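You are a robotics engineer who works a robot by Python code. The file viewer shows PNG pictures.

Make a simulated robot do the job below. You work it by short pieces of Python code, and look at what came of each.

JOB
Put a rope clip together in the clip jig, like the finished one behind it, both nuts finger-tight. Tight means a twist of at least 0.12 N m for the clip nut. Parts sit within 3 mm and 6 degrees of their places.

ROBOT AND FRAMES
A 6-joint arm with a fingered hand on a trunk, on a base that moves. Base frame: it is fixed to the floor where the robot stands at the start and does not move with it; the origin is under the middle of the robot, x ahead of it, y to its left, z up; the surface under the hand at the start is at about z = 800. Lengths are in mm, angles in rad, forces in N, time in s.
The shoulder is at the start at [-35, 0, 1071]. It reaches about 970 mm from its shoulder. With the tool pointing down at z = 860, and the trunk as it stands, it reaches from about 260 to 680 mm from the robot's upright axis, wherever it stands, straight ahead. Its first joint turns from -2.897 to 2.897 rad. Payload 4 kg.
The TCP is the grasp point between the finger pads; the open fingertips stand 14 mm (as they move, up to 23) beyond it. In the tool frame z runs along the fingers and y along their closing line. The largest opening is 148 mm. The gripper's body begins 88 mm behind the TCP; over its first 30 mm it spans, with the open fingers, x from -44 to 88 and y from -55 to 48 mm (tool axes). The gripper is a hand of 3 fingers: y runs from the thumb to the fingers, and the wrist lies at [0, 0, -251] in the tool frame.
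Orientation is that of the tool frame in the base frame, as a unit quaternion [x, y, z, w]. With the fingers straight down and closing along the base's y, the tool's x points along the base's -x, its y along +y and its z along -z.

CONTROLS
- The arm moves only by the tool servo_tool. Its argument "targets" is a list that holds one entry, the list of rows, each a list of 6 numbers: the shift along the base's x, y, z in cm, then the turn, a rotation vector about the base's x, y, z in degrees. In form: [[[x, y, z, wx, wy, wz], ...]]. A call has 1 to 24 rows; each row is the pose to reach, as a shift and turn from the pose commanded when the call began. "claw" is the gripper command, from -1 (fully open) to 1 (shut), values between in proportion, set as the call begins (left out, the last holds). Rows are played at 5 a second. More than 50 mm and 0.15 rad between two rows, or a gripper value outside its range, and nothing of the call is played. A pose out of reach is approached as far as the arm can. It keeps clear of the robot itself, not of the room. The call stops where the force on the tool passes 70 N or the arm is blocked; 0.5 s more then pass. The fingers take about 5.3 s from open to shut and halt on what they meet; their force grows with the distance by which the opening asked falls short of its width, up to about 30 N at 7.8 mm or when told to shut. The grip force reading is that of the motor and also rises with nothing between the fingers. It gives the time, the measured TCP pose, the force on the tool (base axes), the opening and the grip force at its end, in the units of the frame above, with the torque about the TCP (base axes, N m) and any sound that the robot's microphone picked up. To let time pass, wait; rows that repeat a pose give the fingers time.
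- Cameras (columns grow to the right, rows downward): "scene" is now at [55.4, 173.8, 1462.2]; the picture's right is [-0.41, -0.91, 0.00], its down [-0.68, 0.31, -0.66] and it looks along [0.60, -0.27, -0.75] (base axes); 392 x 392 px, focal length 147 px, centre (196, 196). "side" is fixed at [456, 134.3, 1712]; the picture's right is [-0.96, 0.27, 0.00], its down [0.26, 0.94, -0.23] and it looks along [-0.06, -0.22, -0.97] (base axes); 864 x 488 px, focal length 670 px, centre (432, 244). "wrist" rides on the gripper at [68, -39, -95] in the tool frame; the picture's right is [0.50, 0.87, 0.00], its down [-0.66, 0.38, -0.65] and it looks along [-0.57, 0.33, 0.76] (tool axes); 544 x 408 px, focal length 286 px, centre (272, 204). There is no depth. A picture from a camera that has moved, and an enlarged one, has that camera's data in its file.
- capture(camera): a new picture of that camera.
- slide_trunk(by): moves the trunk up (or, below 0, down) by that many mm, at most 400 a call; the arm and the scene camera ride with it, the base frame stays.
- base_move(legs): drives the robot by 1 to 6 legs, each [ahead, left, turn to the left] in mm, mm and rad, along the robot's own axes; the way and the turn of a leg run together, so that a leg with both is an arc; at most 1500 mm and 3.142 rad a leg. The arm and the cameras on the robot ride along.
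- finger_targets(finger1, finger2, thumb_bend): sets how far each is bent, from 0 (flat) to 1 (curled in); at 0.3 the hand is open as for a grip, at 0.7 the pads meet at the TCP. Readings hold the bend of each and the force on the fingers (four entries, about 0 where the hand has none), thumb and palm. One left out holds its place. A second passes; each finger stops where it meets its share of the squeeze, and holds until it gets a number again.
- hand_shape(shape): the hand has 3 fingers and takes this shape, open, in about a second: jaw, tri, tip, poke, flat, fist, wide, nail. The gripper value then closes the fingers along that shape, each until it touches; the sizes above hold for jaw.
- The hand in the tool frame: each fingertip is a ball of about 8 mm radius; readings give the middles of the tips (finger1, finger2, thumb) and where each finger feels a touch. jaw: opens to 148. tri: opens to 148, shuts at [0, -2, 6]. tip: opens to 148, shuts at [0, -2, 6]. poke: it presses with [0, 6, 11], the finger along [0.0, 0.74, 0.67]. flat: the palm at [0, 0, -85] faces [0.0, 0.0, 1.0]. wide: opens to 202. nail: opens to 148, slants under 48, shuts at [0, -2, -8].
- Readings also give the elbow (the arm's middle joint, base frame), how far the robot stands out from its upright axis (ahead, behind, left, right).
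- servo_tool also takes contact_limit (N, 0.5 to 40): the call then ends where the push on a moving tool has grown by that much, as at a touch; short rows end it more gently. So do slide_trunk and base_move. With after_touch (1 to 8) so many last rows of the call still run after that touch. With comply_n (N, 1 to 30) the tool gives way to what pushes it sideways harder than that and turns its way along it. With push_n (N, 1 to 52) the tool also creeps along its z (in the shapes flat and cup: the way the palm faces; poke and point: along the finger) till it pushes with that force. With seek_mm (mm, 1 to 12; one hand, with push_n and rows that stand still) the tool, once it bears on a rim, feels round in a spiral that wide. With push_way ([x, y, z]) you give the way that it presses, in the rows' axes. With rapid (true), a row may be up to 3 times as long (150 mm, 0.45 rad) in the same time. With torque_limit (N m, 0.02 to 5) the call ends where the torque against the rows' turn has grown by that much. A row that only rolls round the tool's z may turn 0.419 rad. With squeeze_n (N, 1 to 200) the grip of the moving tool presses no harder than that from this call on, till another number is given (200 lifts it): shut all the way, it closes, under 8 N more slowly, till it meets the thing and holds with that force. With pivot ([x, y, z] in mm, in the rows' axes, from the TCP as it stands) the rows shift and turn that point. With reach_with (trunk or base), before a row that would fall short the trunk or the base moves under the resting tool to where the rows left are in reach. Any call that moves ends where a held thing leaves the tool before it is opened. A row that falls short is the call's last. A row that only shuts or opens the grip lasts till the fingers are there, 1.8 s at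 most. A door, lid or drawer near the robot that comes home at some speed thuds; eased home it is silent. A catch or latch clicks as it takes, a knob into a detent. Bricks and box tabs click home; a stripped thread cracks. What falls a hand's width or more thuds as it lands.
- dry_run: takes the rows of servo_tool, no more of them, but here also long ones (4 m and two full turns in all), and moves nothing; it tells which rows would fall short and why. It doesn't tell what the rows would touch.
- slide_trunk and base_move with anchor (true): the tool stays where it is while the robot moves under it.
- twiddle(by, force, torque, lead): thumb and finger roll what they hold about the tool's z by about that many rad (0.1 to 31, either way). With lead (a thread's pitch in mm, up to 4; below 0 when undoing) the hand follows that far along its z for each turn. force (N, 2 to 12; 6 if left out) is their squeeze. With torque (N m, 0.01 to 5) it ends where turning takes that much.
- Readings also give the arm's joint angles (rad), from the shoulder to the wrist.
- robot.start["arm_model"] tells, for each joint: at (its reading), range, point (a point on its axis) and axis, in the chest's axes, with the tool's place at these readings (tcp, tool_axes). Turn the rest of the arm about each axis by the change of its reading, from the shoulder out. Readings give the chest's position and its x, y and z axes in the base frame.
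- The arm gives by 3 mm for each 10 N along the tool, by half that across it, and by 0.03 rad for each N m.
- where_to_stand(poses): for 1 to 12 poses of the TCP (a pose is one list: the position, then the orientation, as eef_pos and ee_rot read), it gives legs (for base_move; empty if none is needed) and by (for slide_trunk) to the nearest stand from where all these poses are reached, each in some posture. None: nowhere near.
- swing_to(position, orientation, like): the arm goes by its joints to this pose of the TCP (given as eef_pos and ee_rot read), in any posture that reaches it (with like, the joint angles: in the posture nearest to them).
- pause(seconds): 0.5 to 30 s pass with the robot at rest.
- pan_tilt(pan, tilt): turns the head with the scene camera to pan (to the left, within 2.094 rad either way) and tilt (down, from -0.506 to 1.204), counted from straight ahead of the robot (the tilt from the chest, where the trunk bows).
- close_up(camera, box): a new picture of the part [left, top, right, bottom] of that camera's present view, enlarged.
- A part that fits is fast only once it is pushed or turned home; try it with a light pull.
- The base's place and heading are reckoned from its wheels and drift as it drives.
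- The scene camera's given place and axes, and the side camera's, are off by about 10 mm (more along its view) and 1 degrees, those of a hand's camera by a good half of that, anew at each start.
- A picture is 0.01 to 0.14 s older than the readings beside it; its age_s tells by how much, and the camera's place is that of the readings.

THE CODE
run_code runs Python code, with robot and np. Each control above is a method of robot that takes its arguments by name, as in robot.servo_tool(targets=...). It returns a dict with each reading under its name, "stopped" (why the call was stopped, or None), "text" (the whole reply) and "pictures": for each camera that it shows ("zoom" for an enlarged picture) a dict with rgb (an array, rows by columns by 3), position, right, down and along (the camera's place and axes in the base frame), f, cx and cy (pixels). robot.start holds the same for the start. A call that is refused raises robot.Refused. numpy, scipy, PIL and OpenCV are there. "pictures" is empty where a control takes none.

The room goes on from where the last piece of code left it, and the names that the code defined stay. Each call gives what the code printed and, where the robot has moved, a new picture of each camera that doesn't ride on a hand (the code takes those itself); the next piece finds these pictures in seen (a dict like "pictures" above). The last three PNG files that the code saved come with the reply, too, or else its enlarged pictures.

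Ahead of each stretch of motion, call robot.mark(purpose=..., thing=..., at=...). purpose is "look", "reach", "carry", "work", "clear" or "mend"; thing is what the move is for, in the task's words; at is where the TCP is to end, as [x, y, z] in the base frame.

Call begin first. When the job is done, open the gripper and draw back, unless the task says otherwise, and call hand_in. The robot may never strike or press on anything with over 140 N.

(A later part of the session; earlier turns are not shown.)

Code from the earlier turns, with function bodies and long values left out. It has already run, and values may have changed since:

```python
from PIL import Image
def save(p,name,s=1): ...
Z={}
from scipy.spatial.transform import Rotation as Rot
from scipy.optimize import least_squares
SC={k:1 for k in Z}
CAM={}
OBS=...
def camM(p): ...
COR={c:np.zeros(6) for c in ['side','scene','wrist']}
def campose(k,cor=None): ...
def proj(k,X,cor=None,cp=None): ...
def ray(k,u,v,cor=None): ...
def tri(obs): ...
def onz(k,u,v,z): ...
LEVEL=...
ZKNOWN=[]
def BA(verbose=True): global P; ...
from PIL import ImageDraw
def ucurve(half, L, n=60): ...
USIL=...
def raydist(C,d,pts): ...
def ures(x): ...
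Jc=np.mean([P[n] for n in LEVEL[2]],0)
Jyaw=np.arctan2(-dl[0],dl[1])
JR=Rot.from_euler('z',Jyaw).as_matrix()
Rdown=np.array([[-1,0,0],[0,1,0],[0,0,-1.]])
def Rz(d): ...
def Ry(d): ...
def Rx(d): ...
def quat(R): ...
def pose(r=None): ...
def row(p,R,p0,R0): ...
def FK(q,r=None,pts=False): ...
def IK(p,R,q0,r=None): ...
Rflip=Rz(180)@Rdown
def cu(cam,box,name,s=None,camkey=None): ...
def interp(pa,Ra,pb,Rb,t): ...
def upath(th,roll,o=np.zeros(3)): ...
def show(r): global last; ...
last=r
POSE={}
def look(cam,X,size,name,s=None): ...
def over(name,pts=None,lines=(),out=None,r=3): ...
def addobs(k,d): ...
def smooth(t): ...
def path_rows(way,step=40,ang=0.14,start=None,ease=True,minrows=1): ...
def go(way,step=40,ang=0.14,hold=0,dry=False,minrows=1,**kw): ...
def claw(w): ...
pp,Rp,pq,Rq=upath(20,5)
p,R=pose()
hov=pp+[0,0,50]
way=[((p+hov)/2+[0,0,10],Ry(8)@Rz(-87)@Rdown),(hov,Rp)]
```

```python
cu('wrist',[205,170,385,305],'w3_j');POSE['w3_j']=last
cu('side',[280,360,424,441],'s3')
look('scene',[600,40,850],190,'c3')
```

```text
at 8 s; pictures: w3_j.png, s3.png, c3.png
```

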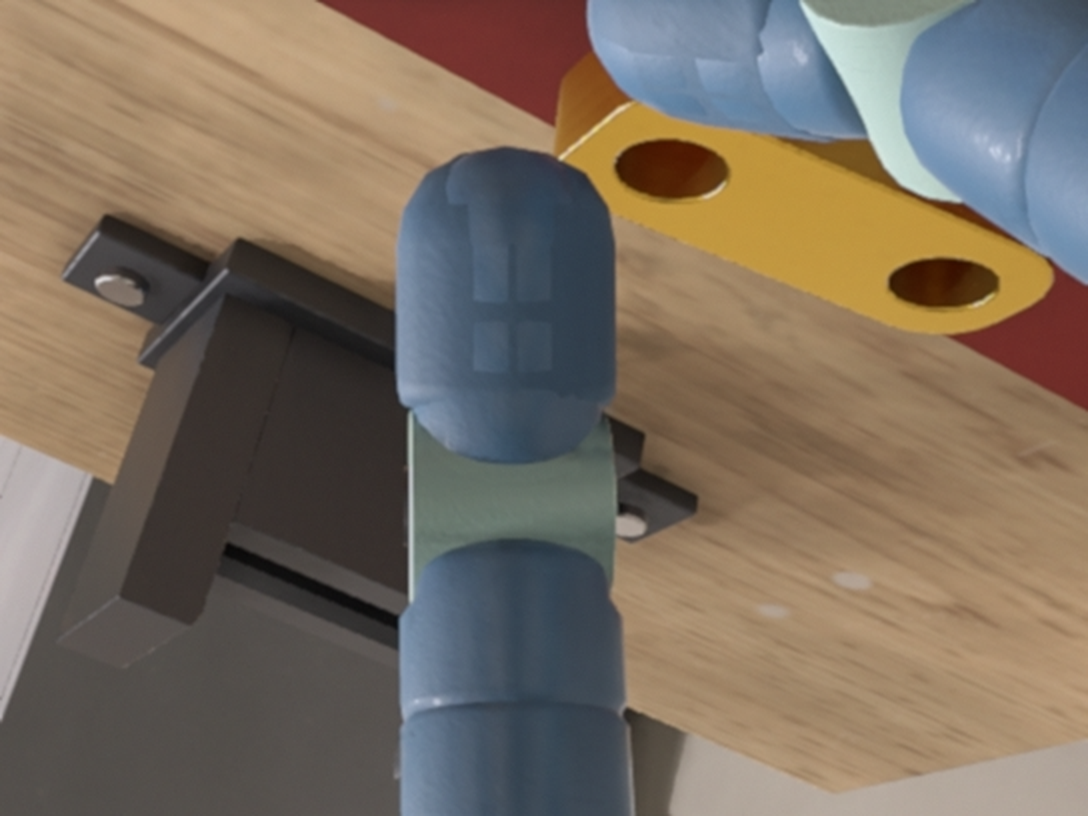

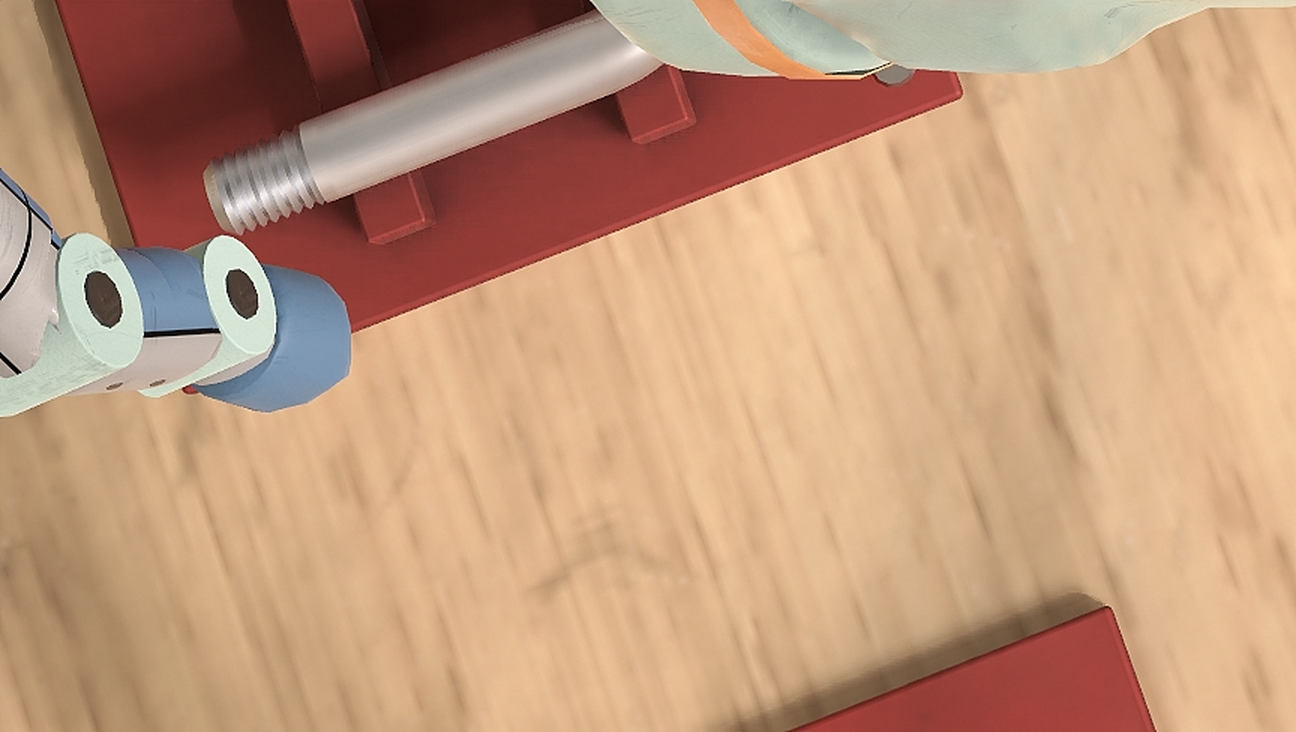

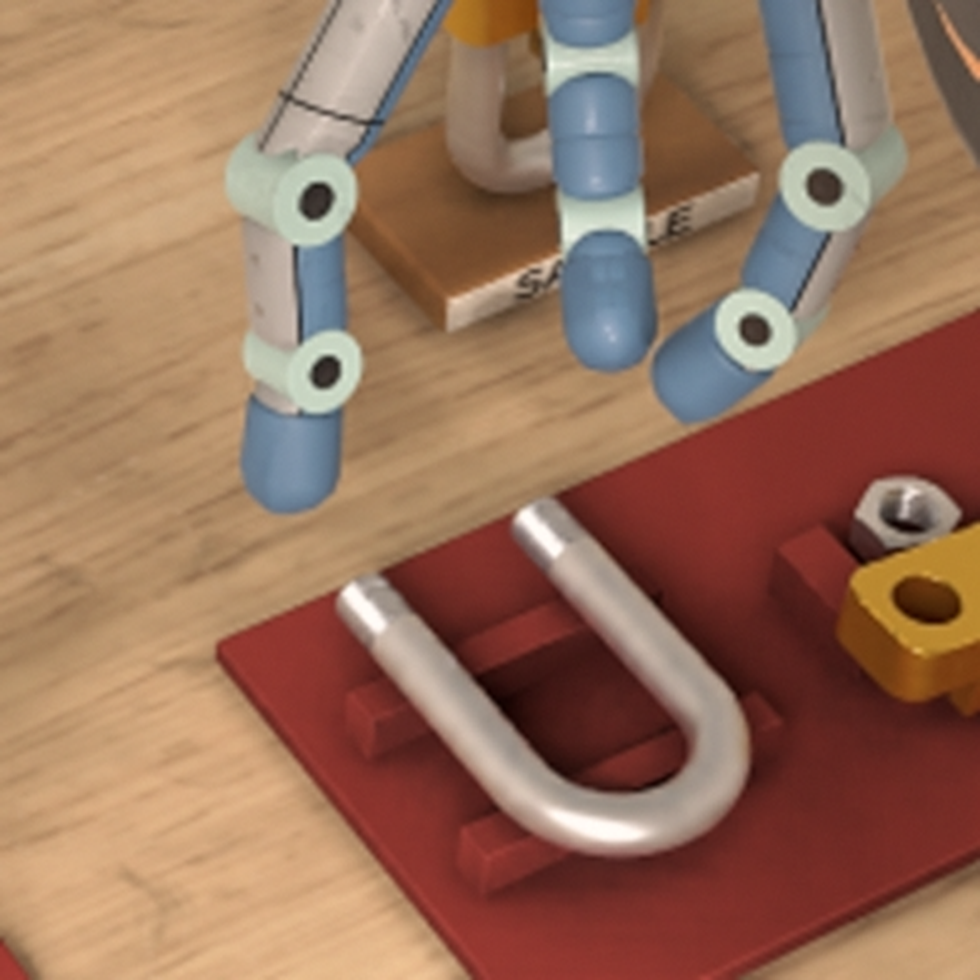

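```python
OLD=set(['w0','sc','c_u','c_sad','c_jig','w_u','w_sad','w_jig','c_fin','w_fin','c_hand','c_left','c_feet'])
COR['drift']=np.zeros(6)
def campose(k,cor=None):
    cor=COR if cor is None else cor
    p=Z[k]
    if '_M' not in p: p['_M']=camM(p)
    M=p['_M'];d=cor[CAM[k]]
    C,M=p['position']+M@d[:3], M@Rot.from_rotvec(d[3:]).as_matrix()
    if k in OLD:
        e=cor['drift'];D=Rot.from_rotvec(e[3:]).as_matrix();C=D@C+e[:3];M=D@M
    return C,M
addobs('w3_u',dict(msA=(153,582),mNL=(97,586),railN=(668,766),rFL40=(303,178),rFL31=(279,244),rNL0=(205,455),rNL8=(189,502),rFR40=(876,537),rFR31=(835,586),rNR0=(699,733)))
addobs('s_u',dict(rFL40=(594,646),rFL31=(652,624),rNL0=(858,546),rNL8=(915,524),rFR40=(441,191),rFR31=(496,171),rNR0=(702,94),tipL=(438,603),tipR=(346,325)))
addobs('w1_u',dict(rFL40=(781,664),rFL31=(800,620),rNL0=(869,459),rNL8=(889,411),rFR40=(388,505),rFR31=(401,459),rNR0=(451,281)))
addobs('w3_u',dict(tipL=(467,127),tipR=(850,380)))
addobs('w3_j',dict(hL=(672,170),hR=(944,284),jsL=(120,291),jLof=(121,597),jLon=(59,642),jLin=(124,668),jLif=(192,626)))
addobs('w3',dict(td1=(239,240),td2=(123,367),n1=(985,455)))
addobs('s3',dict(td1=(242,293),td2=(103,298)))
addobs('c3',dict(hL=(926,599),n2=(907,512),mFL=(216,647),sbL=(449,300),sbR=(758,174),restL1=(821,524),restL2=(778,542)))
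def tipsb(r):
    p,R=pose(r);return p+np.array(r['fingertips'])@R.T
t2=tipsb(POSE['w2_tips']);t3=tipsb(last);t1=tipsb(POSE['w1'])
KNOWN=[('w2_tips',845,362,t2[0],0.7),('w2_tips',533,745,t2[1],0.7),('w2_tips',240,355,t2[2],0.7),
('w1',975,200,t1[0],1.5),('w1',571,575,t1[1],1.5),('w1',193,200,t1[2],1.5),
('s3',281,338,t3[2],1),('c3',610,324,t3[0],1),('c3',699,375,t3[1],1),('c3',290,466,t3[2],1)]
PRI={'side':np.r_[8,8,12,[0.012]*3],'scene':np.r_[6,6,10,[0.012]*3],'wrist':np.r_[4,4,6,[0.007]*3],'drift':np.r_[5,5,0.3,0.0005,0.0005,0.01]}
LEVEL+=[['rFL40','rFL31','rNL0','rNL8','rFR40','rFR31','rNR0','railN']]
from scipy.sparse import lil_matrix
def BA(verbose=True):
    global P
    names=[n for n in OBS if len(OBS[n])>1];X0=np.array([tri(OBS[n]) for n in names]);cams=list(COR);nc=6*len(cams)
    by={}
    for i,n in enumerate(names):
        for k,u,v in OBS[n]: by.setdefault(k,[]).append((i,u,v))
    by={k:np.array(v) for k,v in by.items()}
    def res(x):
        cor={c:x[6*i:6*i+6] for i,c in enumerate(cams)};X=x[nc:].reshape(-1,3);r=[]
        for k,a in by.items():
            Xi=X[a[:,0].astype(int)];dz=(Xi-Z[k]['position'])@Z[k]['along'];s=0.5 if CAM[k].startswith('scene') else 0.3
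            r.append(((proj(k,Xi,cor)-a[:,1:])/SC[k]/Z[k]['f']*dz[:,None]/s).ravel())
        for k,u,v,Xi,s in KNOWN:
            dz=(Xi-Z[k]['position'])@Z[k]['along'];r.append((proj(k,Xi,cor)-[u,v])/SC[k]/Z[k]['f']*dz/s)
        for c in cams: r.append(cor[c]/PRI[c])
        for L in LEVEL:
            z=np.array([X[names.index(n)][2] for n in L]);r.append((z-z.mean())/0.1)
        for n,z,s in ZKNOWN: r.append([(X[names.index(n)][2]-z)/s])
        return np.concatenate(r)
    x0=np.r_[np.concatenate([COR[c] for c in cams]),X0.ravel()]
    s=least_squares(res,x0,loss='soft_l1',f_scale=2,x_scale='jac')
    for i,c in enumerate(cams): COR[c]=s.x[6*i:6*i+6]
    P=dict(zip(names,s.x[nc:].reshape(-1,3)))
    sd=np.sqrt(np.diag(np.linalg.inv(s.jac.T@s.jac)))
    print('cost',s.cost,len(s.fun),'sd pt',sd[nc:nc+3])
    for i,c in enumerate(cams): print(c,COR[c][:3],np.degrees(COR[c][3:]),'sd',sd[6*i:6*i+3])
    if verbose:
        for n in names: print(n,P[n],[np.round(proj(k,P[n])-[u,v],0).astype(int).tolist() for k,u,v in OBS[n]])
        for k,u,v,Xi,s_ in KNOWN: print(k,proj(k,Xi)-[u,v])
BA()
```

```text
msA [-25.  -8.]; mNL [-22. -13.]; railN [-23.  -9.]; 



hL [-25.  -6.]; hR [-22.  -6.]; jsL [-18.  -3.]; jLof [-22.  -1.]; jLon [-21.  -1.]; jLin [-21.  -1.]; jLif [-22.  -1.]; 
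n1 [-9. -1.]; 

hL [-7.  7.]; n2 [-5.  5.]; mFL [-5.  3.]; sbL [-8.  4.]; sbR [-5.  1.]; restL1 [-7.  7.]; restL2 [-8. 10.]; 
cost 165.44073964524858 443 sd pt [0.3  0.19 0.64]
side [-9.17  6.22  9.5 ] [ 0.47  0.26 -0.48] sd [2.49 2.41 1.98]
scene [-6.1   8.75  3.62] [ 0.21 -0.92 -0.18] sd [2.31 1.33 1.88]
wrist [-9.18  3.39 -6.65] [0.22 0.43 0.14] sd [0.61 0.49 0.65]
drift [ 2.54 -4.56  0.08] [ 0.02 -0.03 -0.02] sd [0.74 0.77 0.26]
msA [513.55  67.44 806.27] [[-1, 0], [1, -1], [0, 0], [0, -2], [0, 0]]
msB [ 642.23 -174.51  806.28] [[1, 2], [1, 1], [0, 0], [0, 0]]
mNR [ 532.21 -193.37  804.93] [[0, 3], [0, 1], [-4, 0], [1, 4]]
mNL [505.13  73.94 804.91] [[-1, -1], [-1, -3], [3, 0], [-1, -2], [0, -3]]
mFR [ 650.32 -181.3   804.89] [[2, 0], [-1, 2], [-2, 2]]
mFL [623.37  86.26 804.88] [[1, 2], [1, -6], [0, 0], [0, -2], [4, -8]]
n1 [ 615.52 -145.47  822.39] [[-1, -3], [2, 3], [-2, 0], [2, 1], [-1, 1]]
n2 [590.34 -54.98 814.78] [[-1, -1], [2, 4], [-1, 0], [0, 1], [4, 0], [3, -2]]
hR [558.58 -74.67 829.45] [[1, -1], [0, 0], [1, 0], [0, 0], [0, 0], [2, 1]]
hL [554.31 -33.16 833.89] [[1, 0], [0, 2], [0, 1], [0, 1], [1, 0], [2, 0], [1, -1]]
jRon [ 405.99 -113.08  867.2 ] [[-1, 1], [1, 2], [-1, -1], [-1, 1]]
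jRof [ 441.2  -109.53  867.2 ] [[0, 0], [1, 3], [-1, 0], [-1, 0]]
jRin [ 404.58 -100.02  867.21] [[0, 1], [0, 6], [-2, 1], [2, 2]]
jRif [439.77 -96.39 867.19] [[1, 1], [1, 2], [-1, 0], [0, -2]]
jLin [398.77 -42.76 867.15] [[0, -2], [-4, -1], [0, 0], [-1, -2], [-1, 0]]
jLif [434.   -39.02 867.19] [[0, 1], [2, 2], [-1, 0], [1, -2], [-1, 0]]
jLon [397.44 -29.97 867.15] [[0, -2], [0, 0], [1, 0], [-3, -3], [-1, 0]]
jLof [432.67 -26.37 867.18] [[1, -1], [1, 1], [0, 0], [-1, -3], [0, 0]]
jsL [413.13 -13.03 807.17] [[0, 1], [1, 3], [1, -1], [1, 0]]
wNR [404.19 -98.57 848.3 ] [[0, -1], [-2, 3], [0, -1], [-1, -3]]
wNL [398.82 -44.64 848.28] [[0, 0], [0, 0]]
wFR [439.13 -94.89 848.04] [[0, 0], [1, 1], [-1, -1]]
bNL [390.04 -28.17 807.33] [[-1, 0], [1, 1], [3, -1], [1, -4]]
bNR [ 398.93 -116.62  807.36] [[-1, 1], [1, 4], [0, 0], [-1, 0]]
capR [719.78 -59.84 891.27] [[-1, -1], [1, 0], [2, 0]]
capL [715.66 -18.18 891.28] [[-1, -1], [1, 0], [0, 1], [1, -1]]
sbL [688.79  -0.48 810.05] [[1, 0], [-6, -4], [0, -1], [1, -2]]
sbR [696.84 -82.91 810.07] [[-1, 1], [-3, 1], [0, -3], [2, -3]]
sbLb [688.2   -0.68 800.98] [[-1, -2], [0, -1]]
blkA [ 553.08 -165.96  814.5 ] [[0, 0], [-1, 1], [-1, 1]]
blkB [ 565.67 -135.37  813.35] [[2, 1], [-2, 0], [-2, 0]]
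restR1 [ 568.3  -104.25  819.54] [[0, 0], [-1, -1], [0, -1]]
restR2 [ 597.57 -101.34  819.55] [[0, 0], [-3, 1], [-1, 0]]
restR3 [596.24 -89.93 819.53] [[1, -1], [-3, 3], [-1, 2]]
restL1 [590.72 -33.6  819.53] [[1, -1], [-2, -1], [0, 0], [1, 0], [1, 0]]
restL2 [589.5  -22.46 819.54] [[0, -1], [-2, 2], [0, 1], [0, 0], [0, 2]]
railN [550.42  -0.78 817.52] [[-1, -1], [1, 0], [2, 2], [0, 0], [0, 1]]
rFL40 [591.31  73.06 817.59] [[-1, -5], [0, -1], [0, -2]]
rFL31 [582.62  72.25 817.55] [[-3, -1], [0, -1], [-1, 0]]
rNL0 [551.53  69.13 817.55] [[-3, -2], [0, -2], [-1, 0]]
rNL8 [542.96  68.23 817.54] [[-4, 0], [-1, -2], [-1, 0]]
rFR40 [598.27   4.12 817.57] [[2, -1], [1, 0], [1, 0]]
rFR31 [589.87   3.21 817.57] [[0, -2], [1, -1], [0, 0]]
rNR0 [558.76   0.14 817.56] [[0, 0], [-2, 0], [1, -1]]
tipL [610.43  62.12 824.39] [[0, 0], [0, 0]]
tipR [614.62  20.61 824.43] [[1, 2], [3, 1]]
td1 [599.07  84.95 892.85] [[4, 3], [0, 34]]
td2 [610.27  83.22 927.35] [[5, 4], [0, 34]]
w2_tips [-25.16  12.51]
w2_tips [ -8.58 -31.66]
w2_tips [39.4  -5.79]
w1 [-4.04  0.15]
w1 [3.25 0.81]
w1 [24.1   1.15]
s3 [0.85 1.04]
c3 [5.89 0.11]
c3 [-8.95 -7.78]
c3 [ 4.99 -5.21]
at 8 s; pictures: none, as the robot has not moved
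```

```python
OBS['td1']=[('s3',242,293),('c3',325,372)];OBS['td2']=[('s3',103,298),('c3',315,201)]
KNOWN=[(k,u,v,X,2.0) for k,u,v,X,s in KNOWN]
BA(False)
for n in ['tipL','tipR','mNL','sbLb','td1','td2','hL','hR','n1','n2','rFL40','rFR40','rFR31']: print(n,P[n])
USIL['w1_u']=[(428,565),(462,445),(500,320),(560,237),(655,208),(760,247),(828,340),(835,440),(790,565),(733,685),(498,588),(535,470),(580,345),(610,305),(670,295),(740,335),(762,420),(715,550),(670,668)]
USIL['w3_u']=[(349,240),(285,395),(232,535),(240,640),(310,737),(400,782),(490,799),(580,780),(700,665),(803,535),(457,303),(325,590),(340,660),(400,708),(480,727),(545,692),(630,580),(720,458)]
s=least_squares(ures,[555,35,824,0.1,20.8,5.9],loss='soft_l1',f_scale=0.3);print(s.x,np.degrees(s.x[3]),s.fun.std())
Uc=s.x[:3];Uyaw=s.x[3];UR=Rot.from_euler('z',Uyaw).as_matrix();Uh=s.x[4];Ur=s.x[5]
print('tips in U',(P['tipL']-Uc)@UR,(P['tipR']-Uc)@UR,'rails',[(P[n]-Uc)@UR for n in ['rFL40','rFR40','rFR31']])
def jigpose():
    global Jc,JR,Jyaw
    Jc=np.mean([P[n] for n in LEVEL[2]],0);dl=(P['jLon']+P['jLof']-P['jRon']-P['jRof']);Jyaw=np.arctan2(-dl[0],dl[1]);JR=Rot.from_euler('z',Jyaw).as_matrix();print('jig',Jc,np.degrees(Jyaw))
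jigpose()
print('fingertips in U',(tipsb(last)-Uc)@UR)
```

```text
cost 90.8916286398521 443 sd pt [0.34 0.2  0.99]
side [-8.11  0.07  8.13] [ 0.06  0.26 -0.21] sd [2.49 2.28 2.19]
scene [-5.95  7.76  2.15] [ 0.18 -0.92  0.1 ] sd [2.49 1.45 2.05]
wrist [-8.78  2.73 -7.29] [0.06 0.28 0.37] sd [0.69 0.76 0.84]
drift [ 1.37 -4.21 -0.08] [ 0.01 -0.01 -0.06] sd [0.81 0.79 0.25]
tipL [610.82  61.96 823.82]
tipR [614.76  20.24 823.74]
mNL [505.28  74.27 804.64]
sbLb [688.41  -1.39 800.88]
td1 [596.43  80.93 904.6 ]
td2 [607.85  78.95 936.64]
hL [553.92 -33.37 833.7 ]
hR [557.99 -74.97 829.26]
n1 [ 614.79 -146.24  822.16]
n2 [589.92 -55.34 814.6 ]
rFL40 [591.7   72.99 817.16]
rFR40 [598.29   3.8  817.14]
rFR31 [589.85   2.93 817.14]
[554.99  35.56 824.05   0.1   21.02   5.81] 5.711226412146575 0.49861698860201376
tips in U [58.18 20.72 -0.23] [ 57.95 -21.19  -0.31] rails [array([40.26, 33.59, -6.89]), array([ 39.92, -35.91,  -6.91]), array([ 31.44, -35.93,  -6.91])]
jig [418.31 -69.33 867.34] 5.584664266974864
fingertips in U [[ 55.23 -33.03  48.62]
 [ 31.18 -32.15  57.97]
 [ 45.77  47.4   59.88]]
at 8 s; pictures: none, as the robot has not moved
```

```python
G=Ry(20)@Rflip
g=np.array([42.8,-36.6,1.0])-G@np.array([0,7.8,6.2])
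Rp=UR@G;pp=Uc+UR@g;print(pp)
robot.mark(purpose='reach',thing='U-bolt',at=pp.tolist())
r=go([(pp+UR@np.array([0,-1.5,16]),Rp),(pp,Rp)],step=10,contact_limit=6)
print('fingertips in U',(tipsb(last)-Uc)@UR)
def umodel(c,R): return ucurve(21,58)@R.T+c
cu('wrist',[80,40,400,280],'w4');POSE['w4']=last;over('w4',dict(zip('12t',tipsb(last)),tipL=P['tipL'],tipR=P['tipR']),[umodel(Uc,UR)])
look('scene',[590,40,830],150,'c4');over('c4',dict(zip('12t',tipsb(last))),[umodel(Uc,UR)])
```

```text
[602.55  11.37 830.88]
{'stopped': None, 'clock': 11.0, 'eef_pos': [601.6, 10.4, 831.4], 'ee_rot': [0.984, 0.047, -0.173, 0.009], 'ft_force': [-0.3, 0.2, -0.9], 'torque': [-0.01, 0.0, -0.02], 'gripper_width': 68.3, 'grip_force': 0.1, 'bend': [0.66, 0.66, 0.37], 'finger forces': [0.0, 0.0, 0.0, 0.0, 0.0, 0.0], 'fingertips': [[12.5, 8.3, 6.5], [-13.3, 7.3, 6.0], [0.2, -74.3, 5.7]], 'joint angles': [0.239, 0.97, 0.0, 0.92, -0.075, 1.415, 1.262]}
fingertips in U [[ 53.37 -38.03  -3.01]
 [ 29.3  -36.92   6.26]
 [ 42.41  44.63   1.82]]
at 11 s; pictures: scene, side, w4.png, c4.png
```

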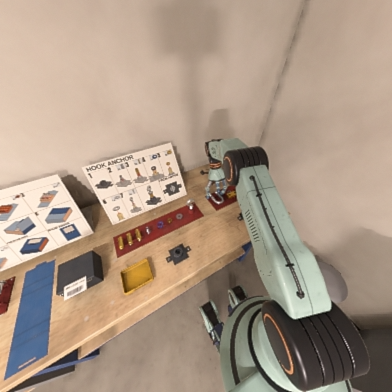

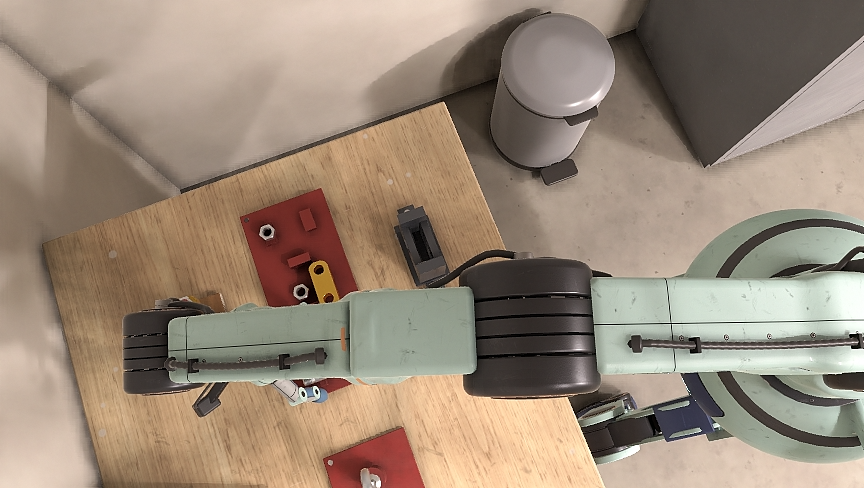

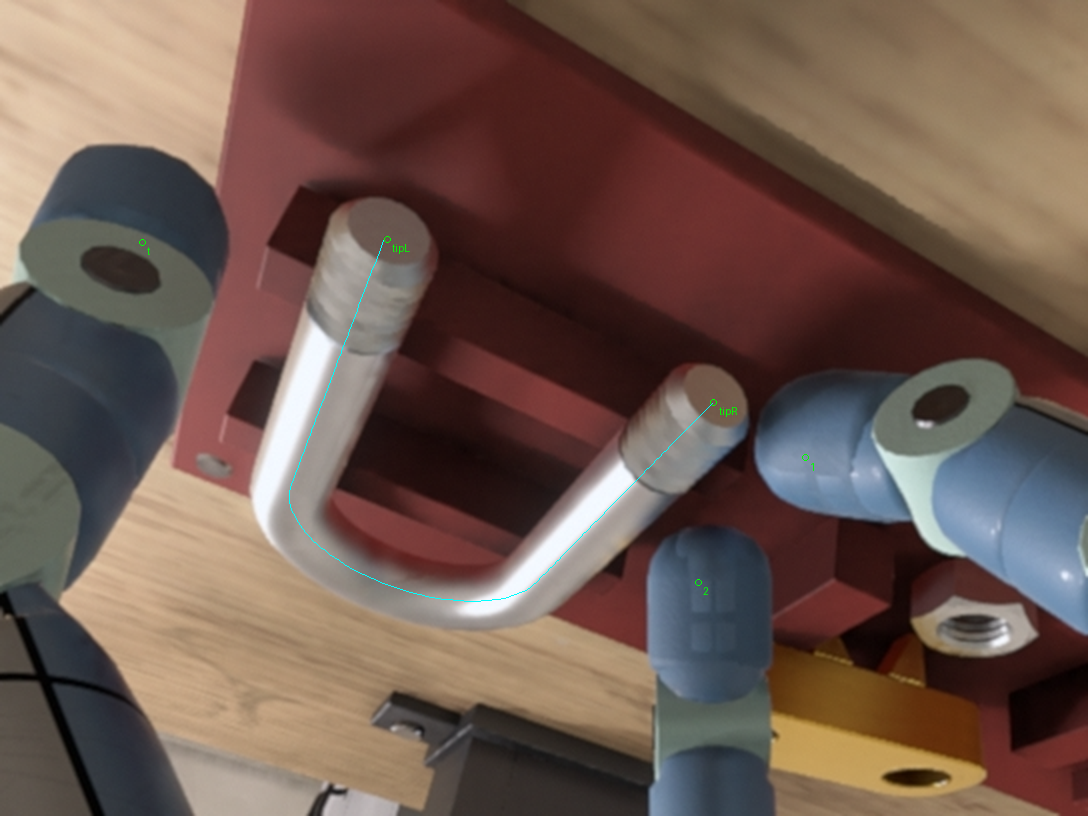

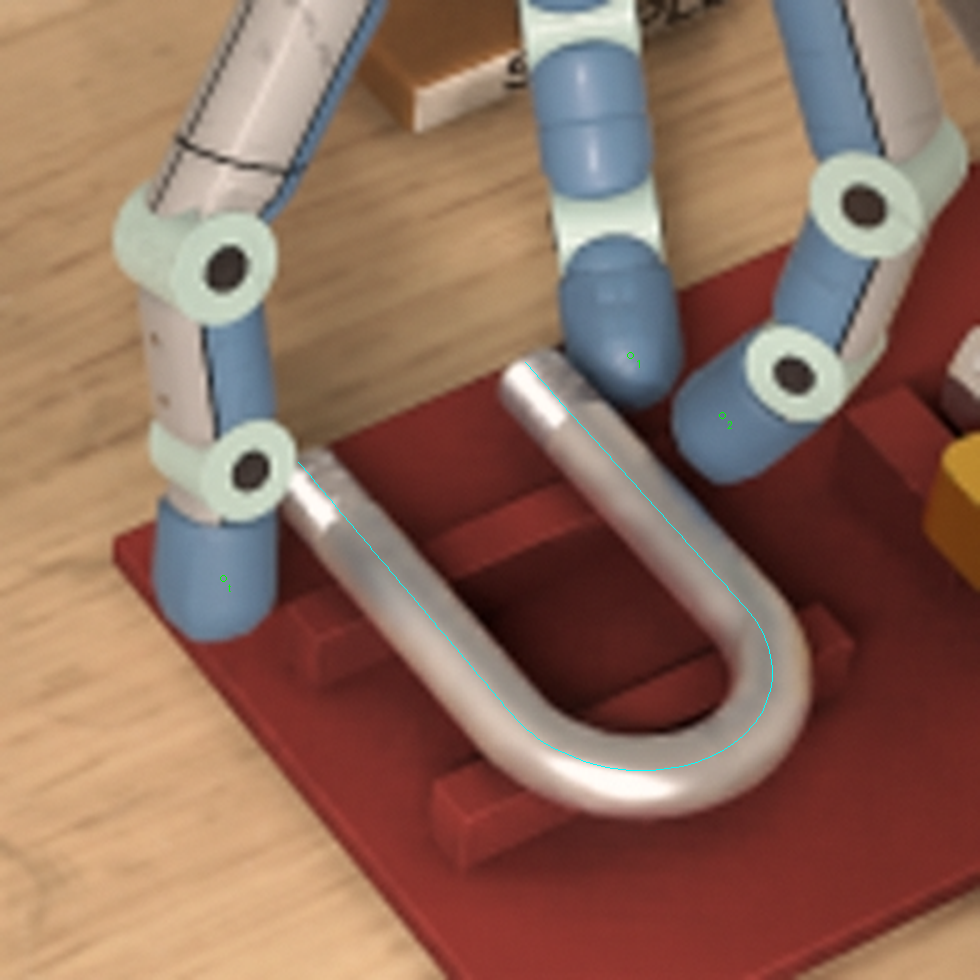

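```python
r=show(robot.finger_targets(finger1=0.683,finger2=0.683,thumb_bend=0.47));print(r['text'])
print('fingertips in U',(tipsb(last)-Uc)@UR)
cu('wrist',[80,40,400,280],'w5');POSE['w5']=last;over('w5',dict(zip('12t',tipsb(last)),tipL=P['tipL'],tipR=P['tipR']),[umodel(Uc,UR)])
look('scene',[590,40,830],150,'c5');over('c5',dict(zip('12t',tipsb(last))),[umodel(Uc,UR)])
```

```text
{'stopped': None, 'clock': 12.3, 'eef_pos': [601.4, 10.2, 831.5], 'ee_rot': [0.984, 0.046, -0.173, 0.01], 'ft_force': [-0.2, -0.3, -0.1], 'torque': [-0.04, 0.02, -0.02], 'gripper_width': 49.1, 'grip_force': 23.3, 'bend': [0.66, 0.67, 0.45], 'finger forces': [12.7, 11.3, 0.0, 0.0, 22.3, 0.0], 'fingertips': [[11.1, 9.8, 7.3], [-9.3, 9.0, 5.9], [0.6, -52.8, 4.8]], 'joint angles': [0.239, 0.97, 0.0, 0.918, -0.075, 1.417, 1.262]}
clock: 12.3
eef_pos: [601.4, 10.2, 831.5]
ee_rot: [0.984, 0.046, -0.173, 0.01]
ft_force: [-0.2, -0.3, -0.1]
mean force: [-0.13, 0.68, 0.7]
torque: [-0.04, 0.02, -0.02]
gripper_width: 49.1
grip_force: 23.3
shape: fingers
bend: [0.66, 0.67, 0.45]
finger forces: [12.7, 11.3, 0.0, 0.0, 22.3, 0.0]
fingertips: [[11.1, 9.8, 7.3], [-9.3, 9.0, 5.9], [0.6, -52.8, 4.8]]
touch: [[10.6, 5.3, 6.2], [-8.9, 4.4, 8.3], [-0.3, -49.3, 7.1]]
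joint angles: [0.239, 0.97, 0.0, 0.918, -0.075, 1.417, 1.262]
elbow: [373.2, 96.1, 1193.5]
trunk travel left (down, up): [-223.0, 94.0]
robot x, y, heading: [62.7, 174.9, 0.003]
stands out: [682.0, 303.0, 357.0, 260.0]
chest position: [-3.5, 175.6, 1076.4]
chest axes: [[0.9856, 0.0031, -0.1694], [-0.0032, 1.0, 0.0001], [0.1694, 0.0005, 0.9856]]
head pan, tilt: [-0.422, 0.848]
fingertips in U [[ 51.54 -39.74  -3.16]
 [ 32.85 -38.8    5.11]
 [ 42.88  22.94   2.53]]
at 12 s; pictures: scene, side, w5.png, c5.png
```

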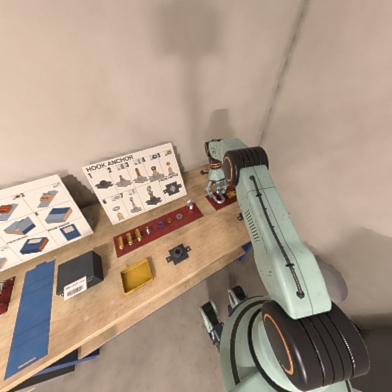

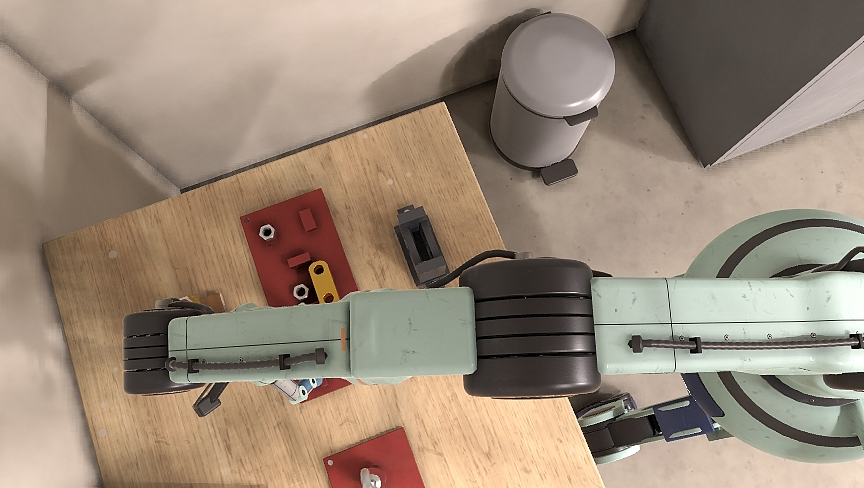

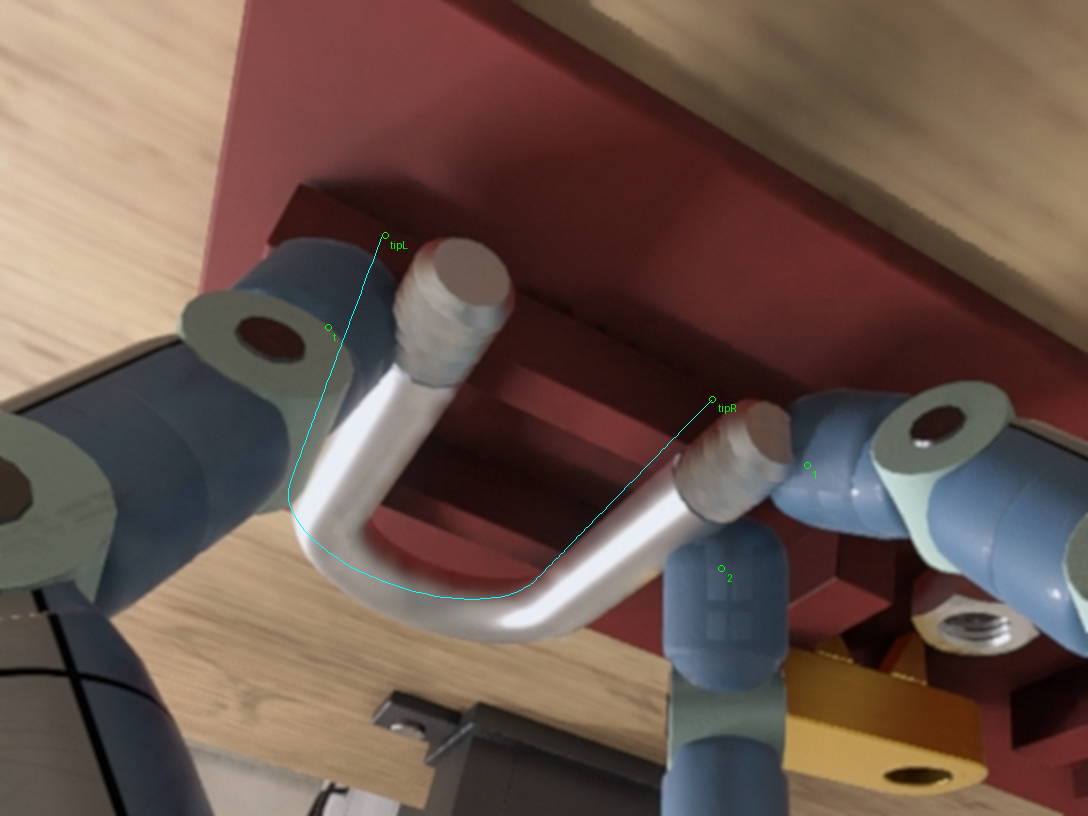

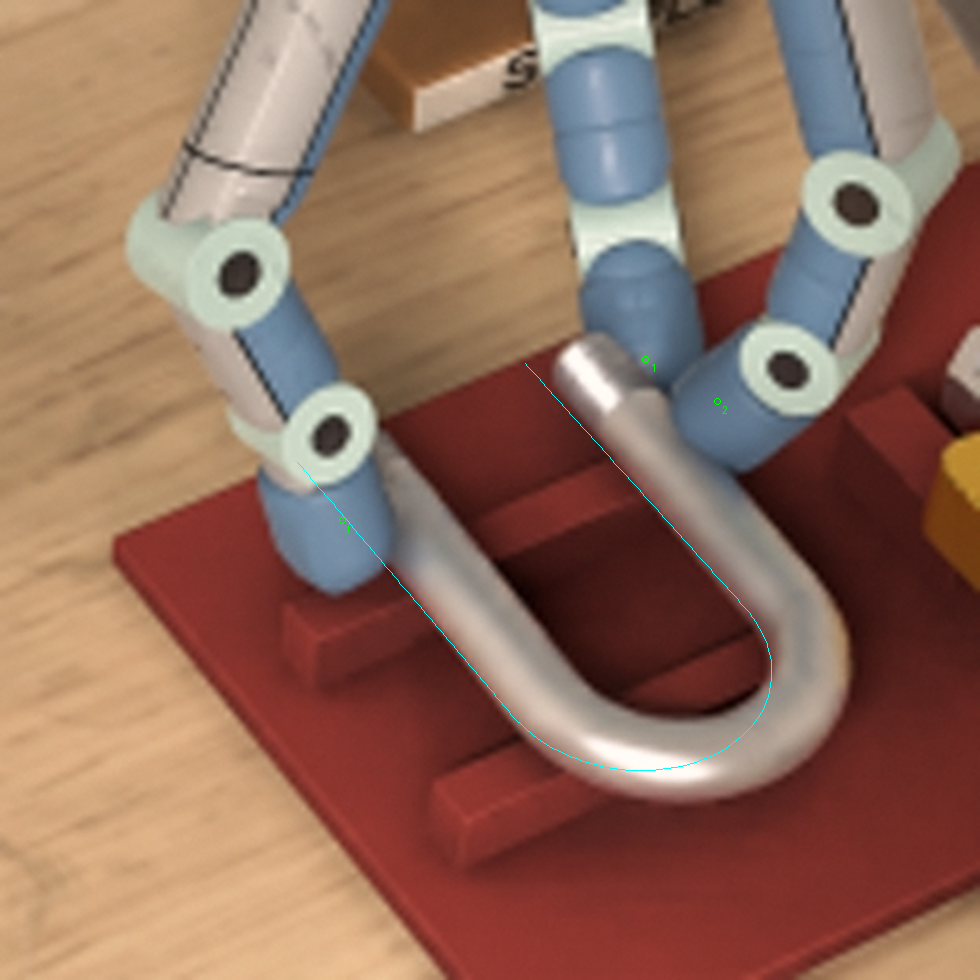

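```python
UJ=JR@Ry(-90)
p,R=pose()
U0=Uc+UR@np.array([0,-7,0])
Ut=(R.T@(U0-p),R.T@UR)   # U-bolt in the tool frame
def tool_for(obj_p,obj_R,inhand):
    R=obj_R@inhand[1].T;return obj_p-R@inhand[0],R
ph,Rh=tool_for(np.array([*Jc[:2],878+27]),UJ,Ut);print(ph,Rh[:,2])
robot.mark(purpose='carry',thing='U-bolt',at=(ph-[0,0,55]).tolist())
r=go([(p+[-3,0,35],R)],step=14)
print(r.get('touch'))
def uheld():
    p,R=pose();return p+R@Ut[0],R@Ut[1]
cu('wrist',[80,40,400,280],'w6');POSE['w6']=last;over('w6',dict(zip('12t',tipsb(last))),[umodel(*uheld())])
```

```text
[413.12 -92.8  948.66] [ 0.94  0.09 -0.34]
{'stopped': None, 'clock': 13.5, 'eef_pos': [597.1, 10.7, 864.9], 'ee_rot': [0.984, 0.046, -0.173, 0.01], 'ft_force': [-0.7, 0.0, -1.4], 'torque': [-0.04, -0.07, 0.03], 'gripper_width': 49.2, 'grip_force': 7.8, 'bend': [0.67, 0.67, 0.45], 'finger forces': [7.2, 0.0, 0.0, 0.0, 6.7, 0.1], 'fingertips': [[10.0, 9.4, 6.8], [-9.0, 10.1, 6.3], [0.6, -53.9, 5.0]], 'joint angles': [0.243, 0.911, 0.0, 0.939, -0.075, 1.454, 1.255]}
[[9.1, 3.9, 5.7], None, [1.2, -48.3, 6.9]]
at 13 s; pictures: scene, side, w6.png
```

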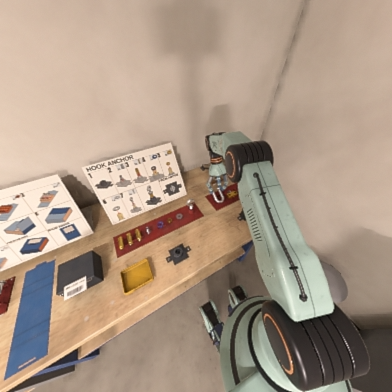

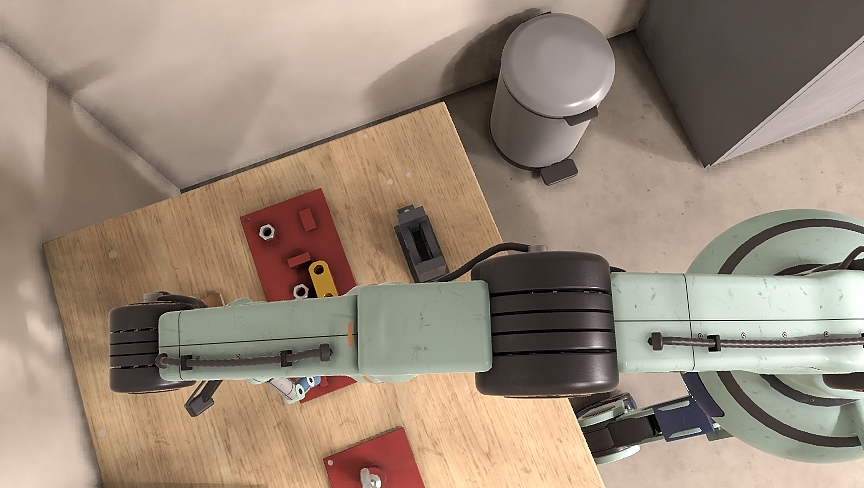

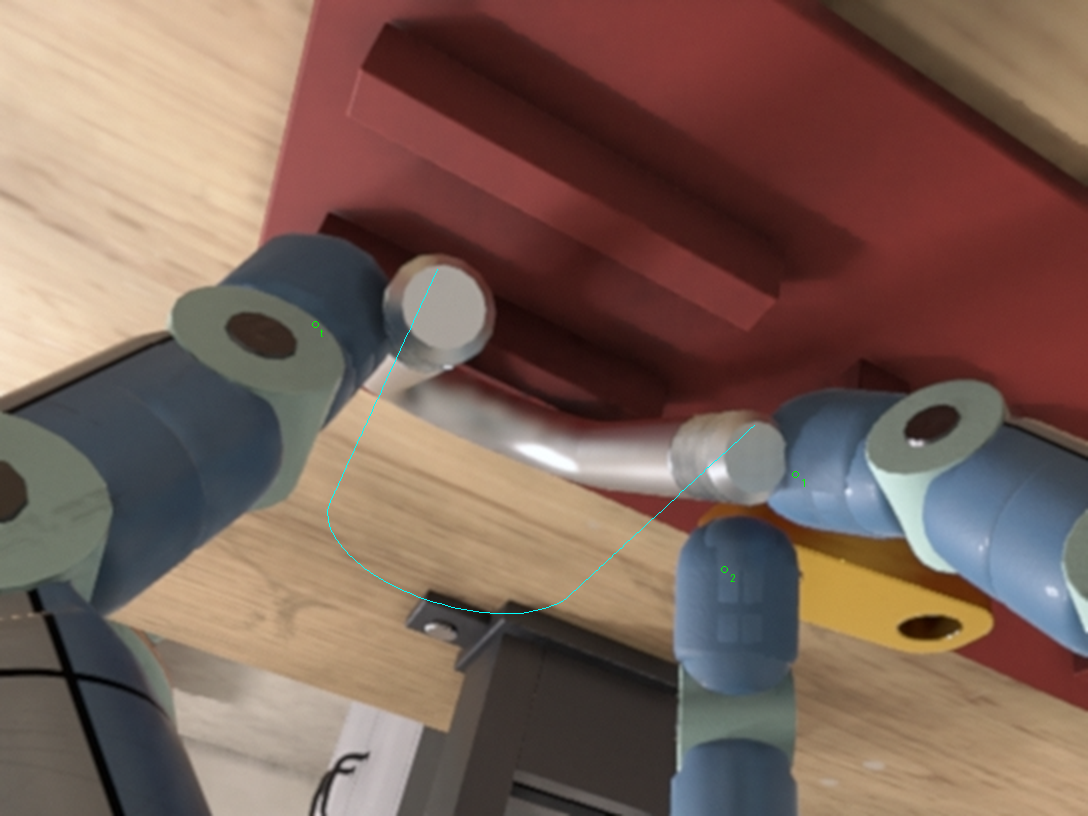

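```python
look('scene',[585,35,840],150,'c6');over('c6',dict(zip('12t',tipsb(last))))
cu('side',[250,345,394,426],'s6')
cu('wrist',[160,90,340,225],'w6b')
print((tipsb(last)-Uc)@UR)
```

```text
[[ 46.45 -38.4   31.08]
 [ 28.76 -38.98  38.04]
 [ 38.59  24.96  35.74]]
at 13 s; pictures: c6.png, s6.png, w6b.png
```

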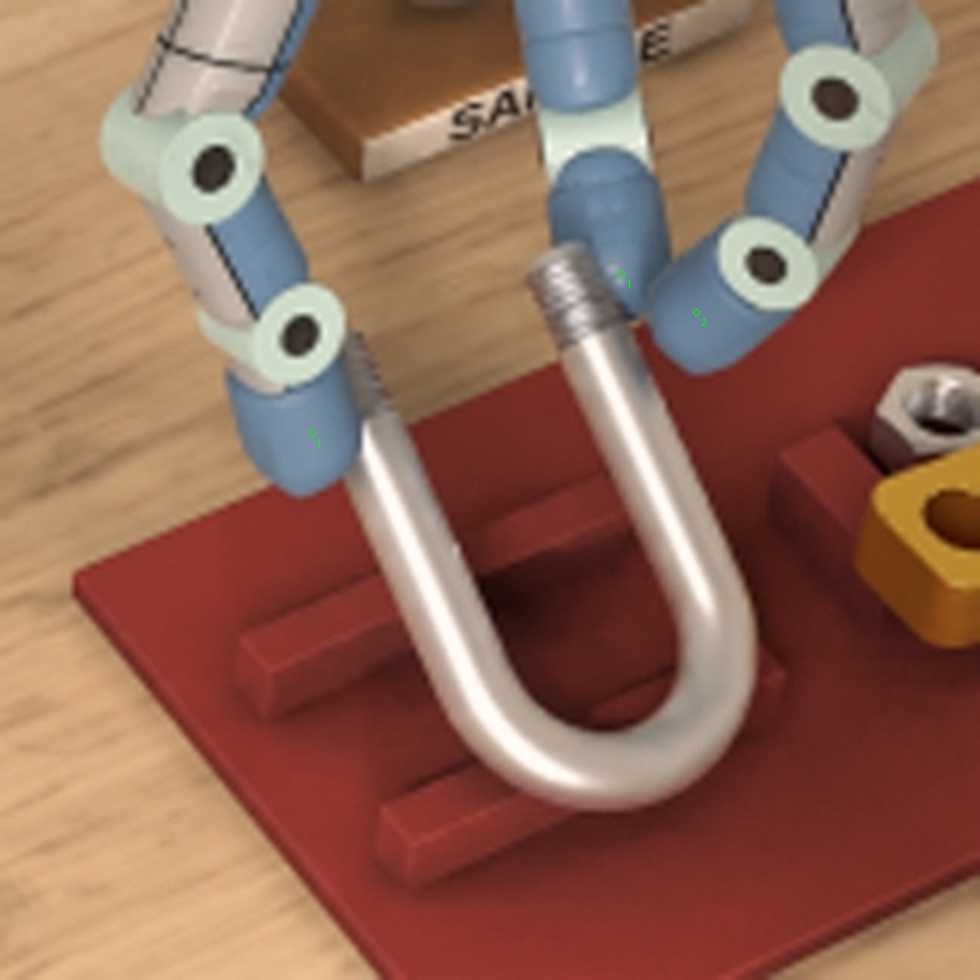

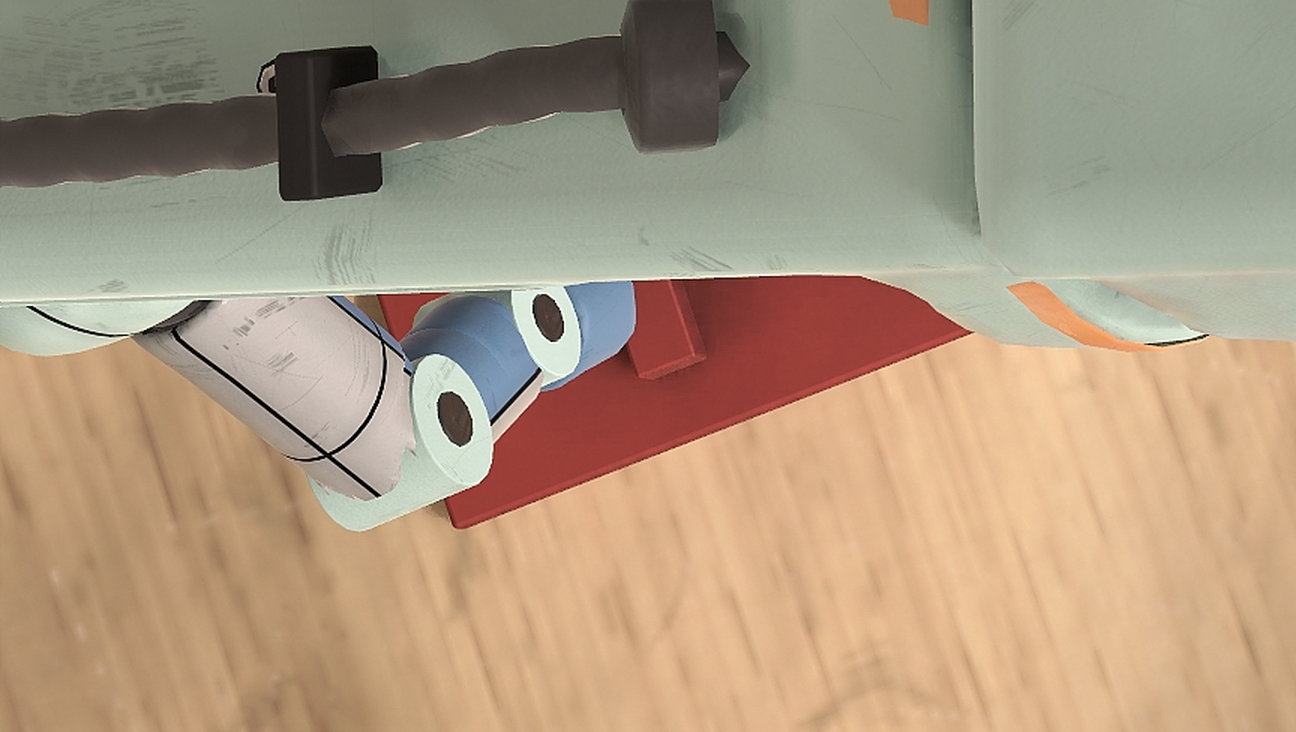

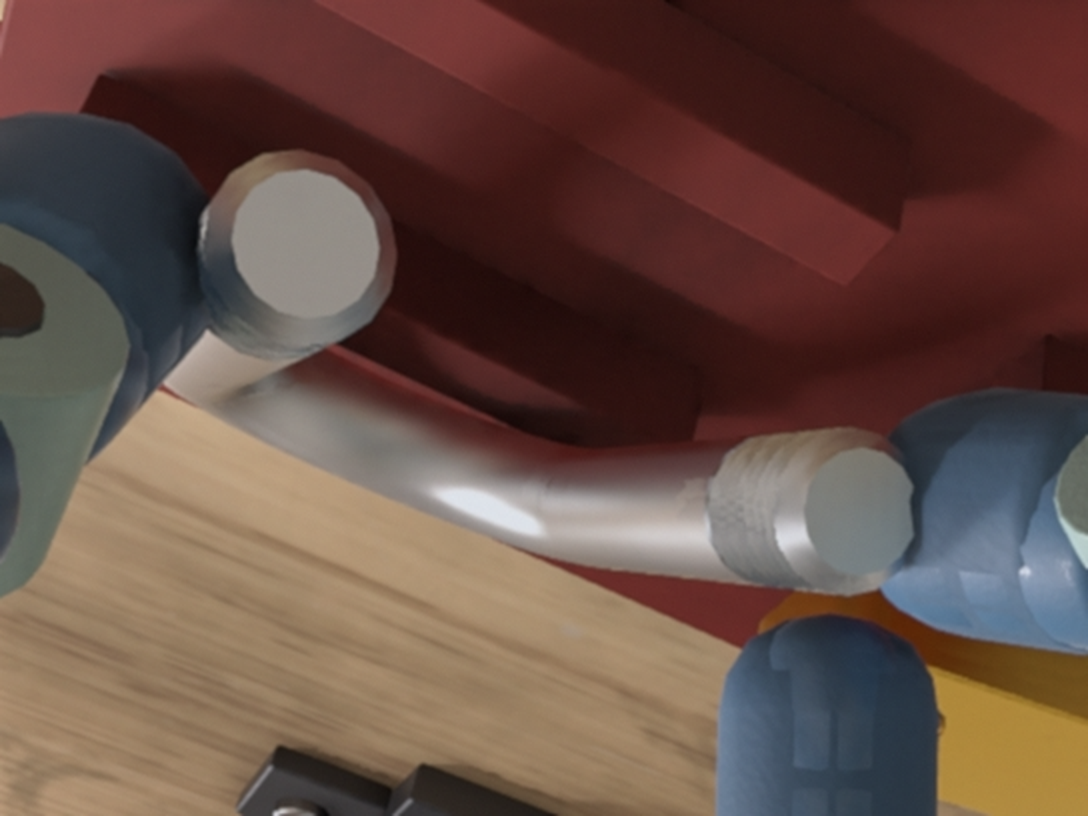

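```python
UPTS=ucurve(21,58,300)
def fitU(sil,pts,c0,R0):
    rays=[ray(k,u,v) for k in sil for u,v in sil[k]]
    def f(x):
        R=Rot.from_rotvec(x[3:]).as_matrix()@R0;W=UPTS@R.T+x[:3]
        r=[raydist(C,d,W)-5.9 for C,d in rays]
        for k,u,v,m in pts:
            X=x[:3]+R@np.array(m,float);dz=(X-Z[k]['position'])@Z[k]['along'];r+=list((proj(k,X)-[u,v])/SC[k]/Z[k]['f']*dz*2)
        return np.array(r)
    s=least_squares(f,np.r_[c0,0,0,0],loss='soft_l1',f_scale=0.4,x_scale=[1,1,1,.02,.02,.02])
    print('rms',s.fun.std());return s.x[:3],Rot.from_rotvec(s.x[3:]).as_matrix()@R0
TL=(58,21,0);TR=(58,-21,0)
sil={'c6':[(345,485),(405,605),(470,735),(530,792),(610,810),(690,785),(745,720),(756,640),(700,480),(635,335),(400,415),(460,545),(520,680),(560,722),(615,733),(665,700),(679,650),(625,505),(560,355)],
'w6b':[(163,385),(205,335),(350,482),(520,548),(700,580),(690,442),(590,449),(430,385)]}
c6,R6=fitU(sil,[('w6b',305,244,TL),('w6b',858,511,TR)],Uc+[5,-7,10],UR@Ry(-33))
print((c6-Uc)@UR,UR.T@R6)
W=(UPTS@R6.T+c6);print('lowest',W[W[:,2].argmin()],(W[W[:,2].argmin()]-Uc)@UR)
print('tips in U',(tipsb(last)-c6)@R6)
```

```text
rms 1.0247619368814282
[ 2.41 -4.87  7.4 ] [[ 0.86  0.04 -0.51]
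 [-0.06  1.   -0.01]
 [ 0.51  0.04  0.86]]
lowest [539.91  28.88 820.77] [-15.67  -5.14  -3.28]
tips in U [[ 51.74 -30.75  -1.69]
 [ 40.09 -31.83  13.31]
 [ 43.85  32.35   5.73]]
at 13 s; pictures: none, as the robot has not moved
```

```python
r=robot.pause(seconds=1.0);last=r;print(r['text'])
cu('wrist',[160,90,340,225],'w7')
```

```text
clock: 14.5
eef_pos: [597.3, 10.8, 865.1]
ee_rot: [0.984, 0.047, -0.174, 0.009]
ft_force: [-0.4, -0.2, 1.4]
mean force: [0.02, -0.07, -0.52]
torque: [-0.03, 0.02, 0.01]
gripper_width: 32.3
grip_force: 0.1
shape: fingers
bend: [0.74, 0.68, 0.47]
finger forces: [0.0, 0.1, 0.0, 0.0, 0.0, 0.1]
fingertips: [[3.3, -3.2, 0.2], [-9.8, 5.8, 5.7], [-0.4, -50.8, 6.3]]
joint angles: [0.243, 0.913, 0.0, 0.935, -0.075, 1.457, 1.255]
elbow: [363.8, 100.3, 1215.3]
trunk travel left (down, up): [-223.0, 94.0]
robot x, y, heading: [62.7, 174.9, 0.003]
stands out: [679.0, 303.0, 357.0, 260.0]
chest position: [-3.5, 175.7, 1076.4]
chest axes: [[0.9855, 0.0032, -0.1694], [-0.0033, 1.0, 0.0], [0.1694, 0.0006, 0.9856]]
head pan, tilt: [-0.422, 0.848]
at 14 s; pictures: scene, side, w7.png
```

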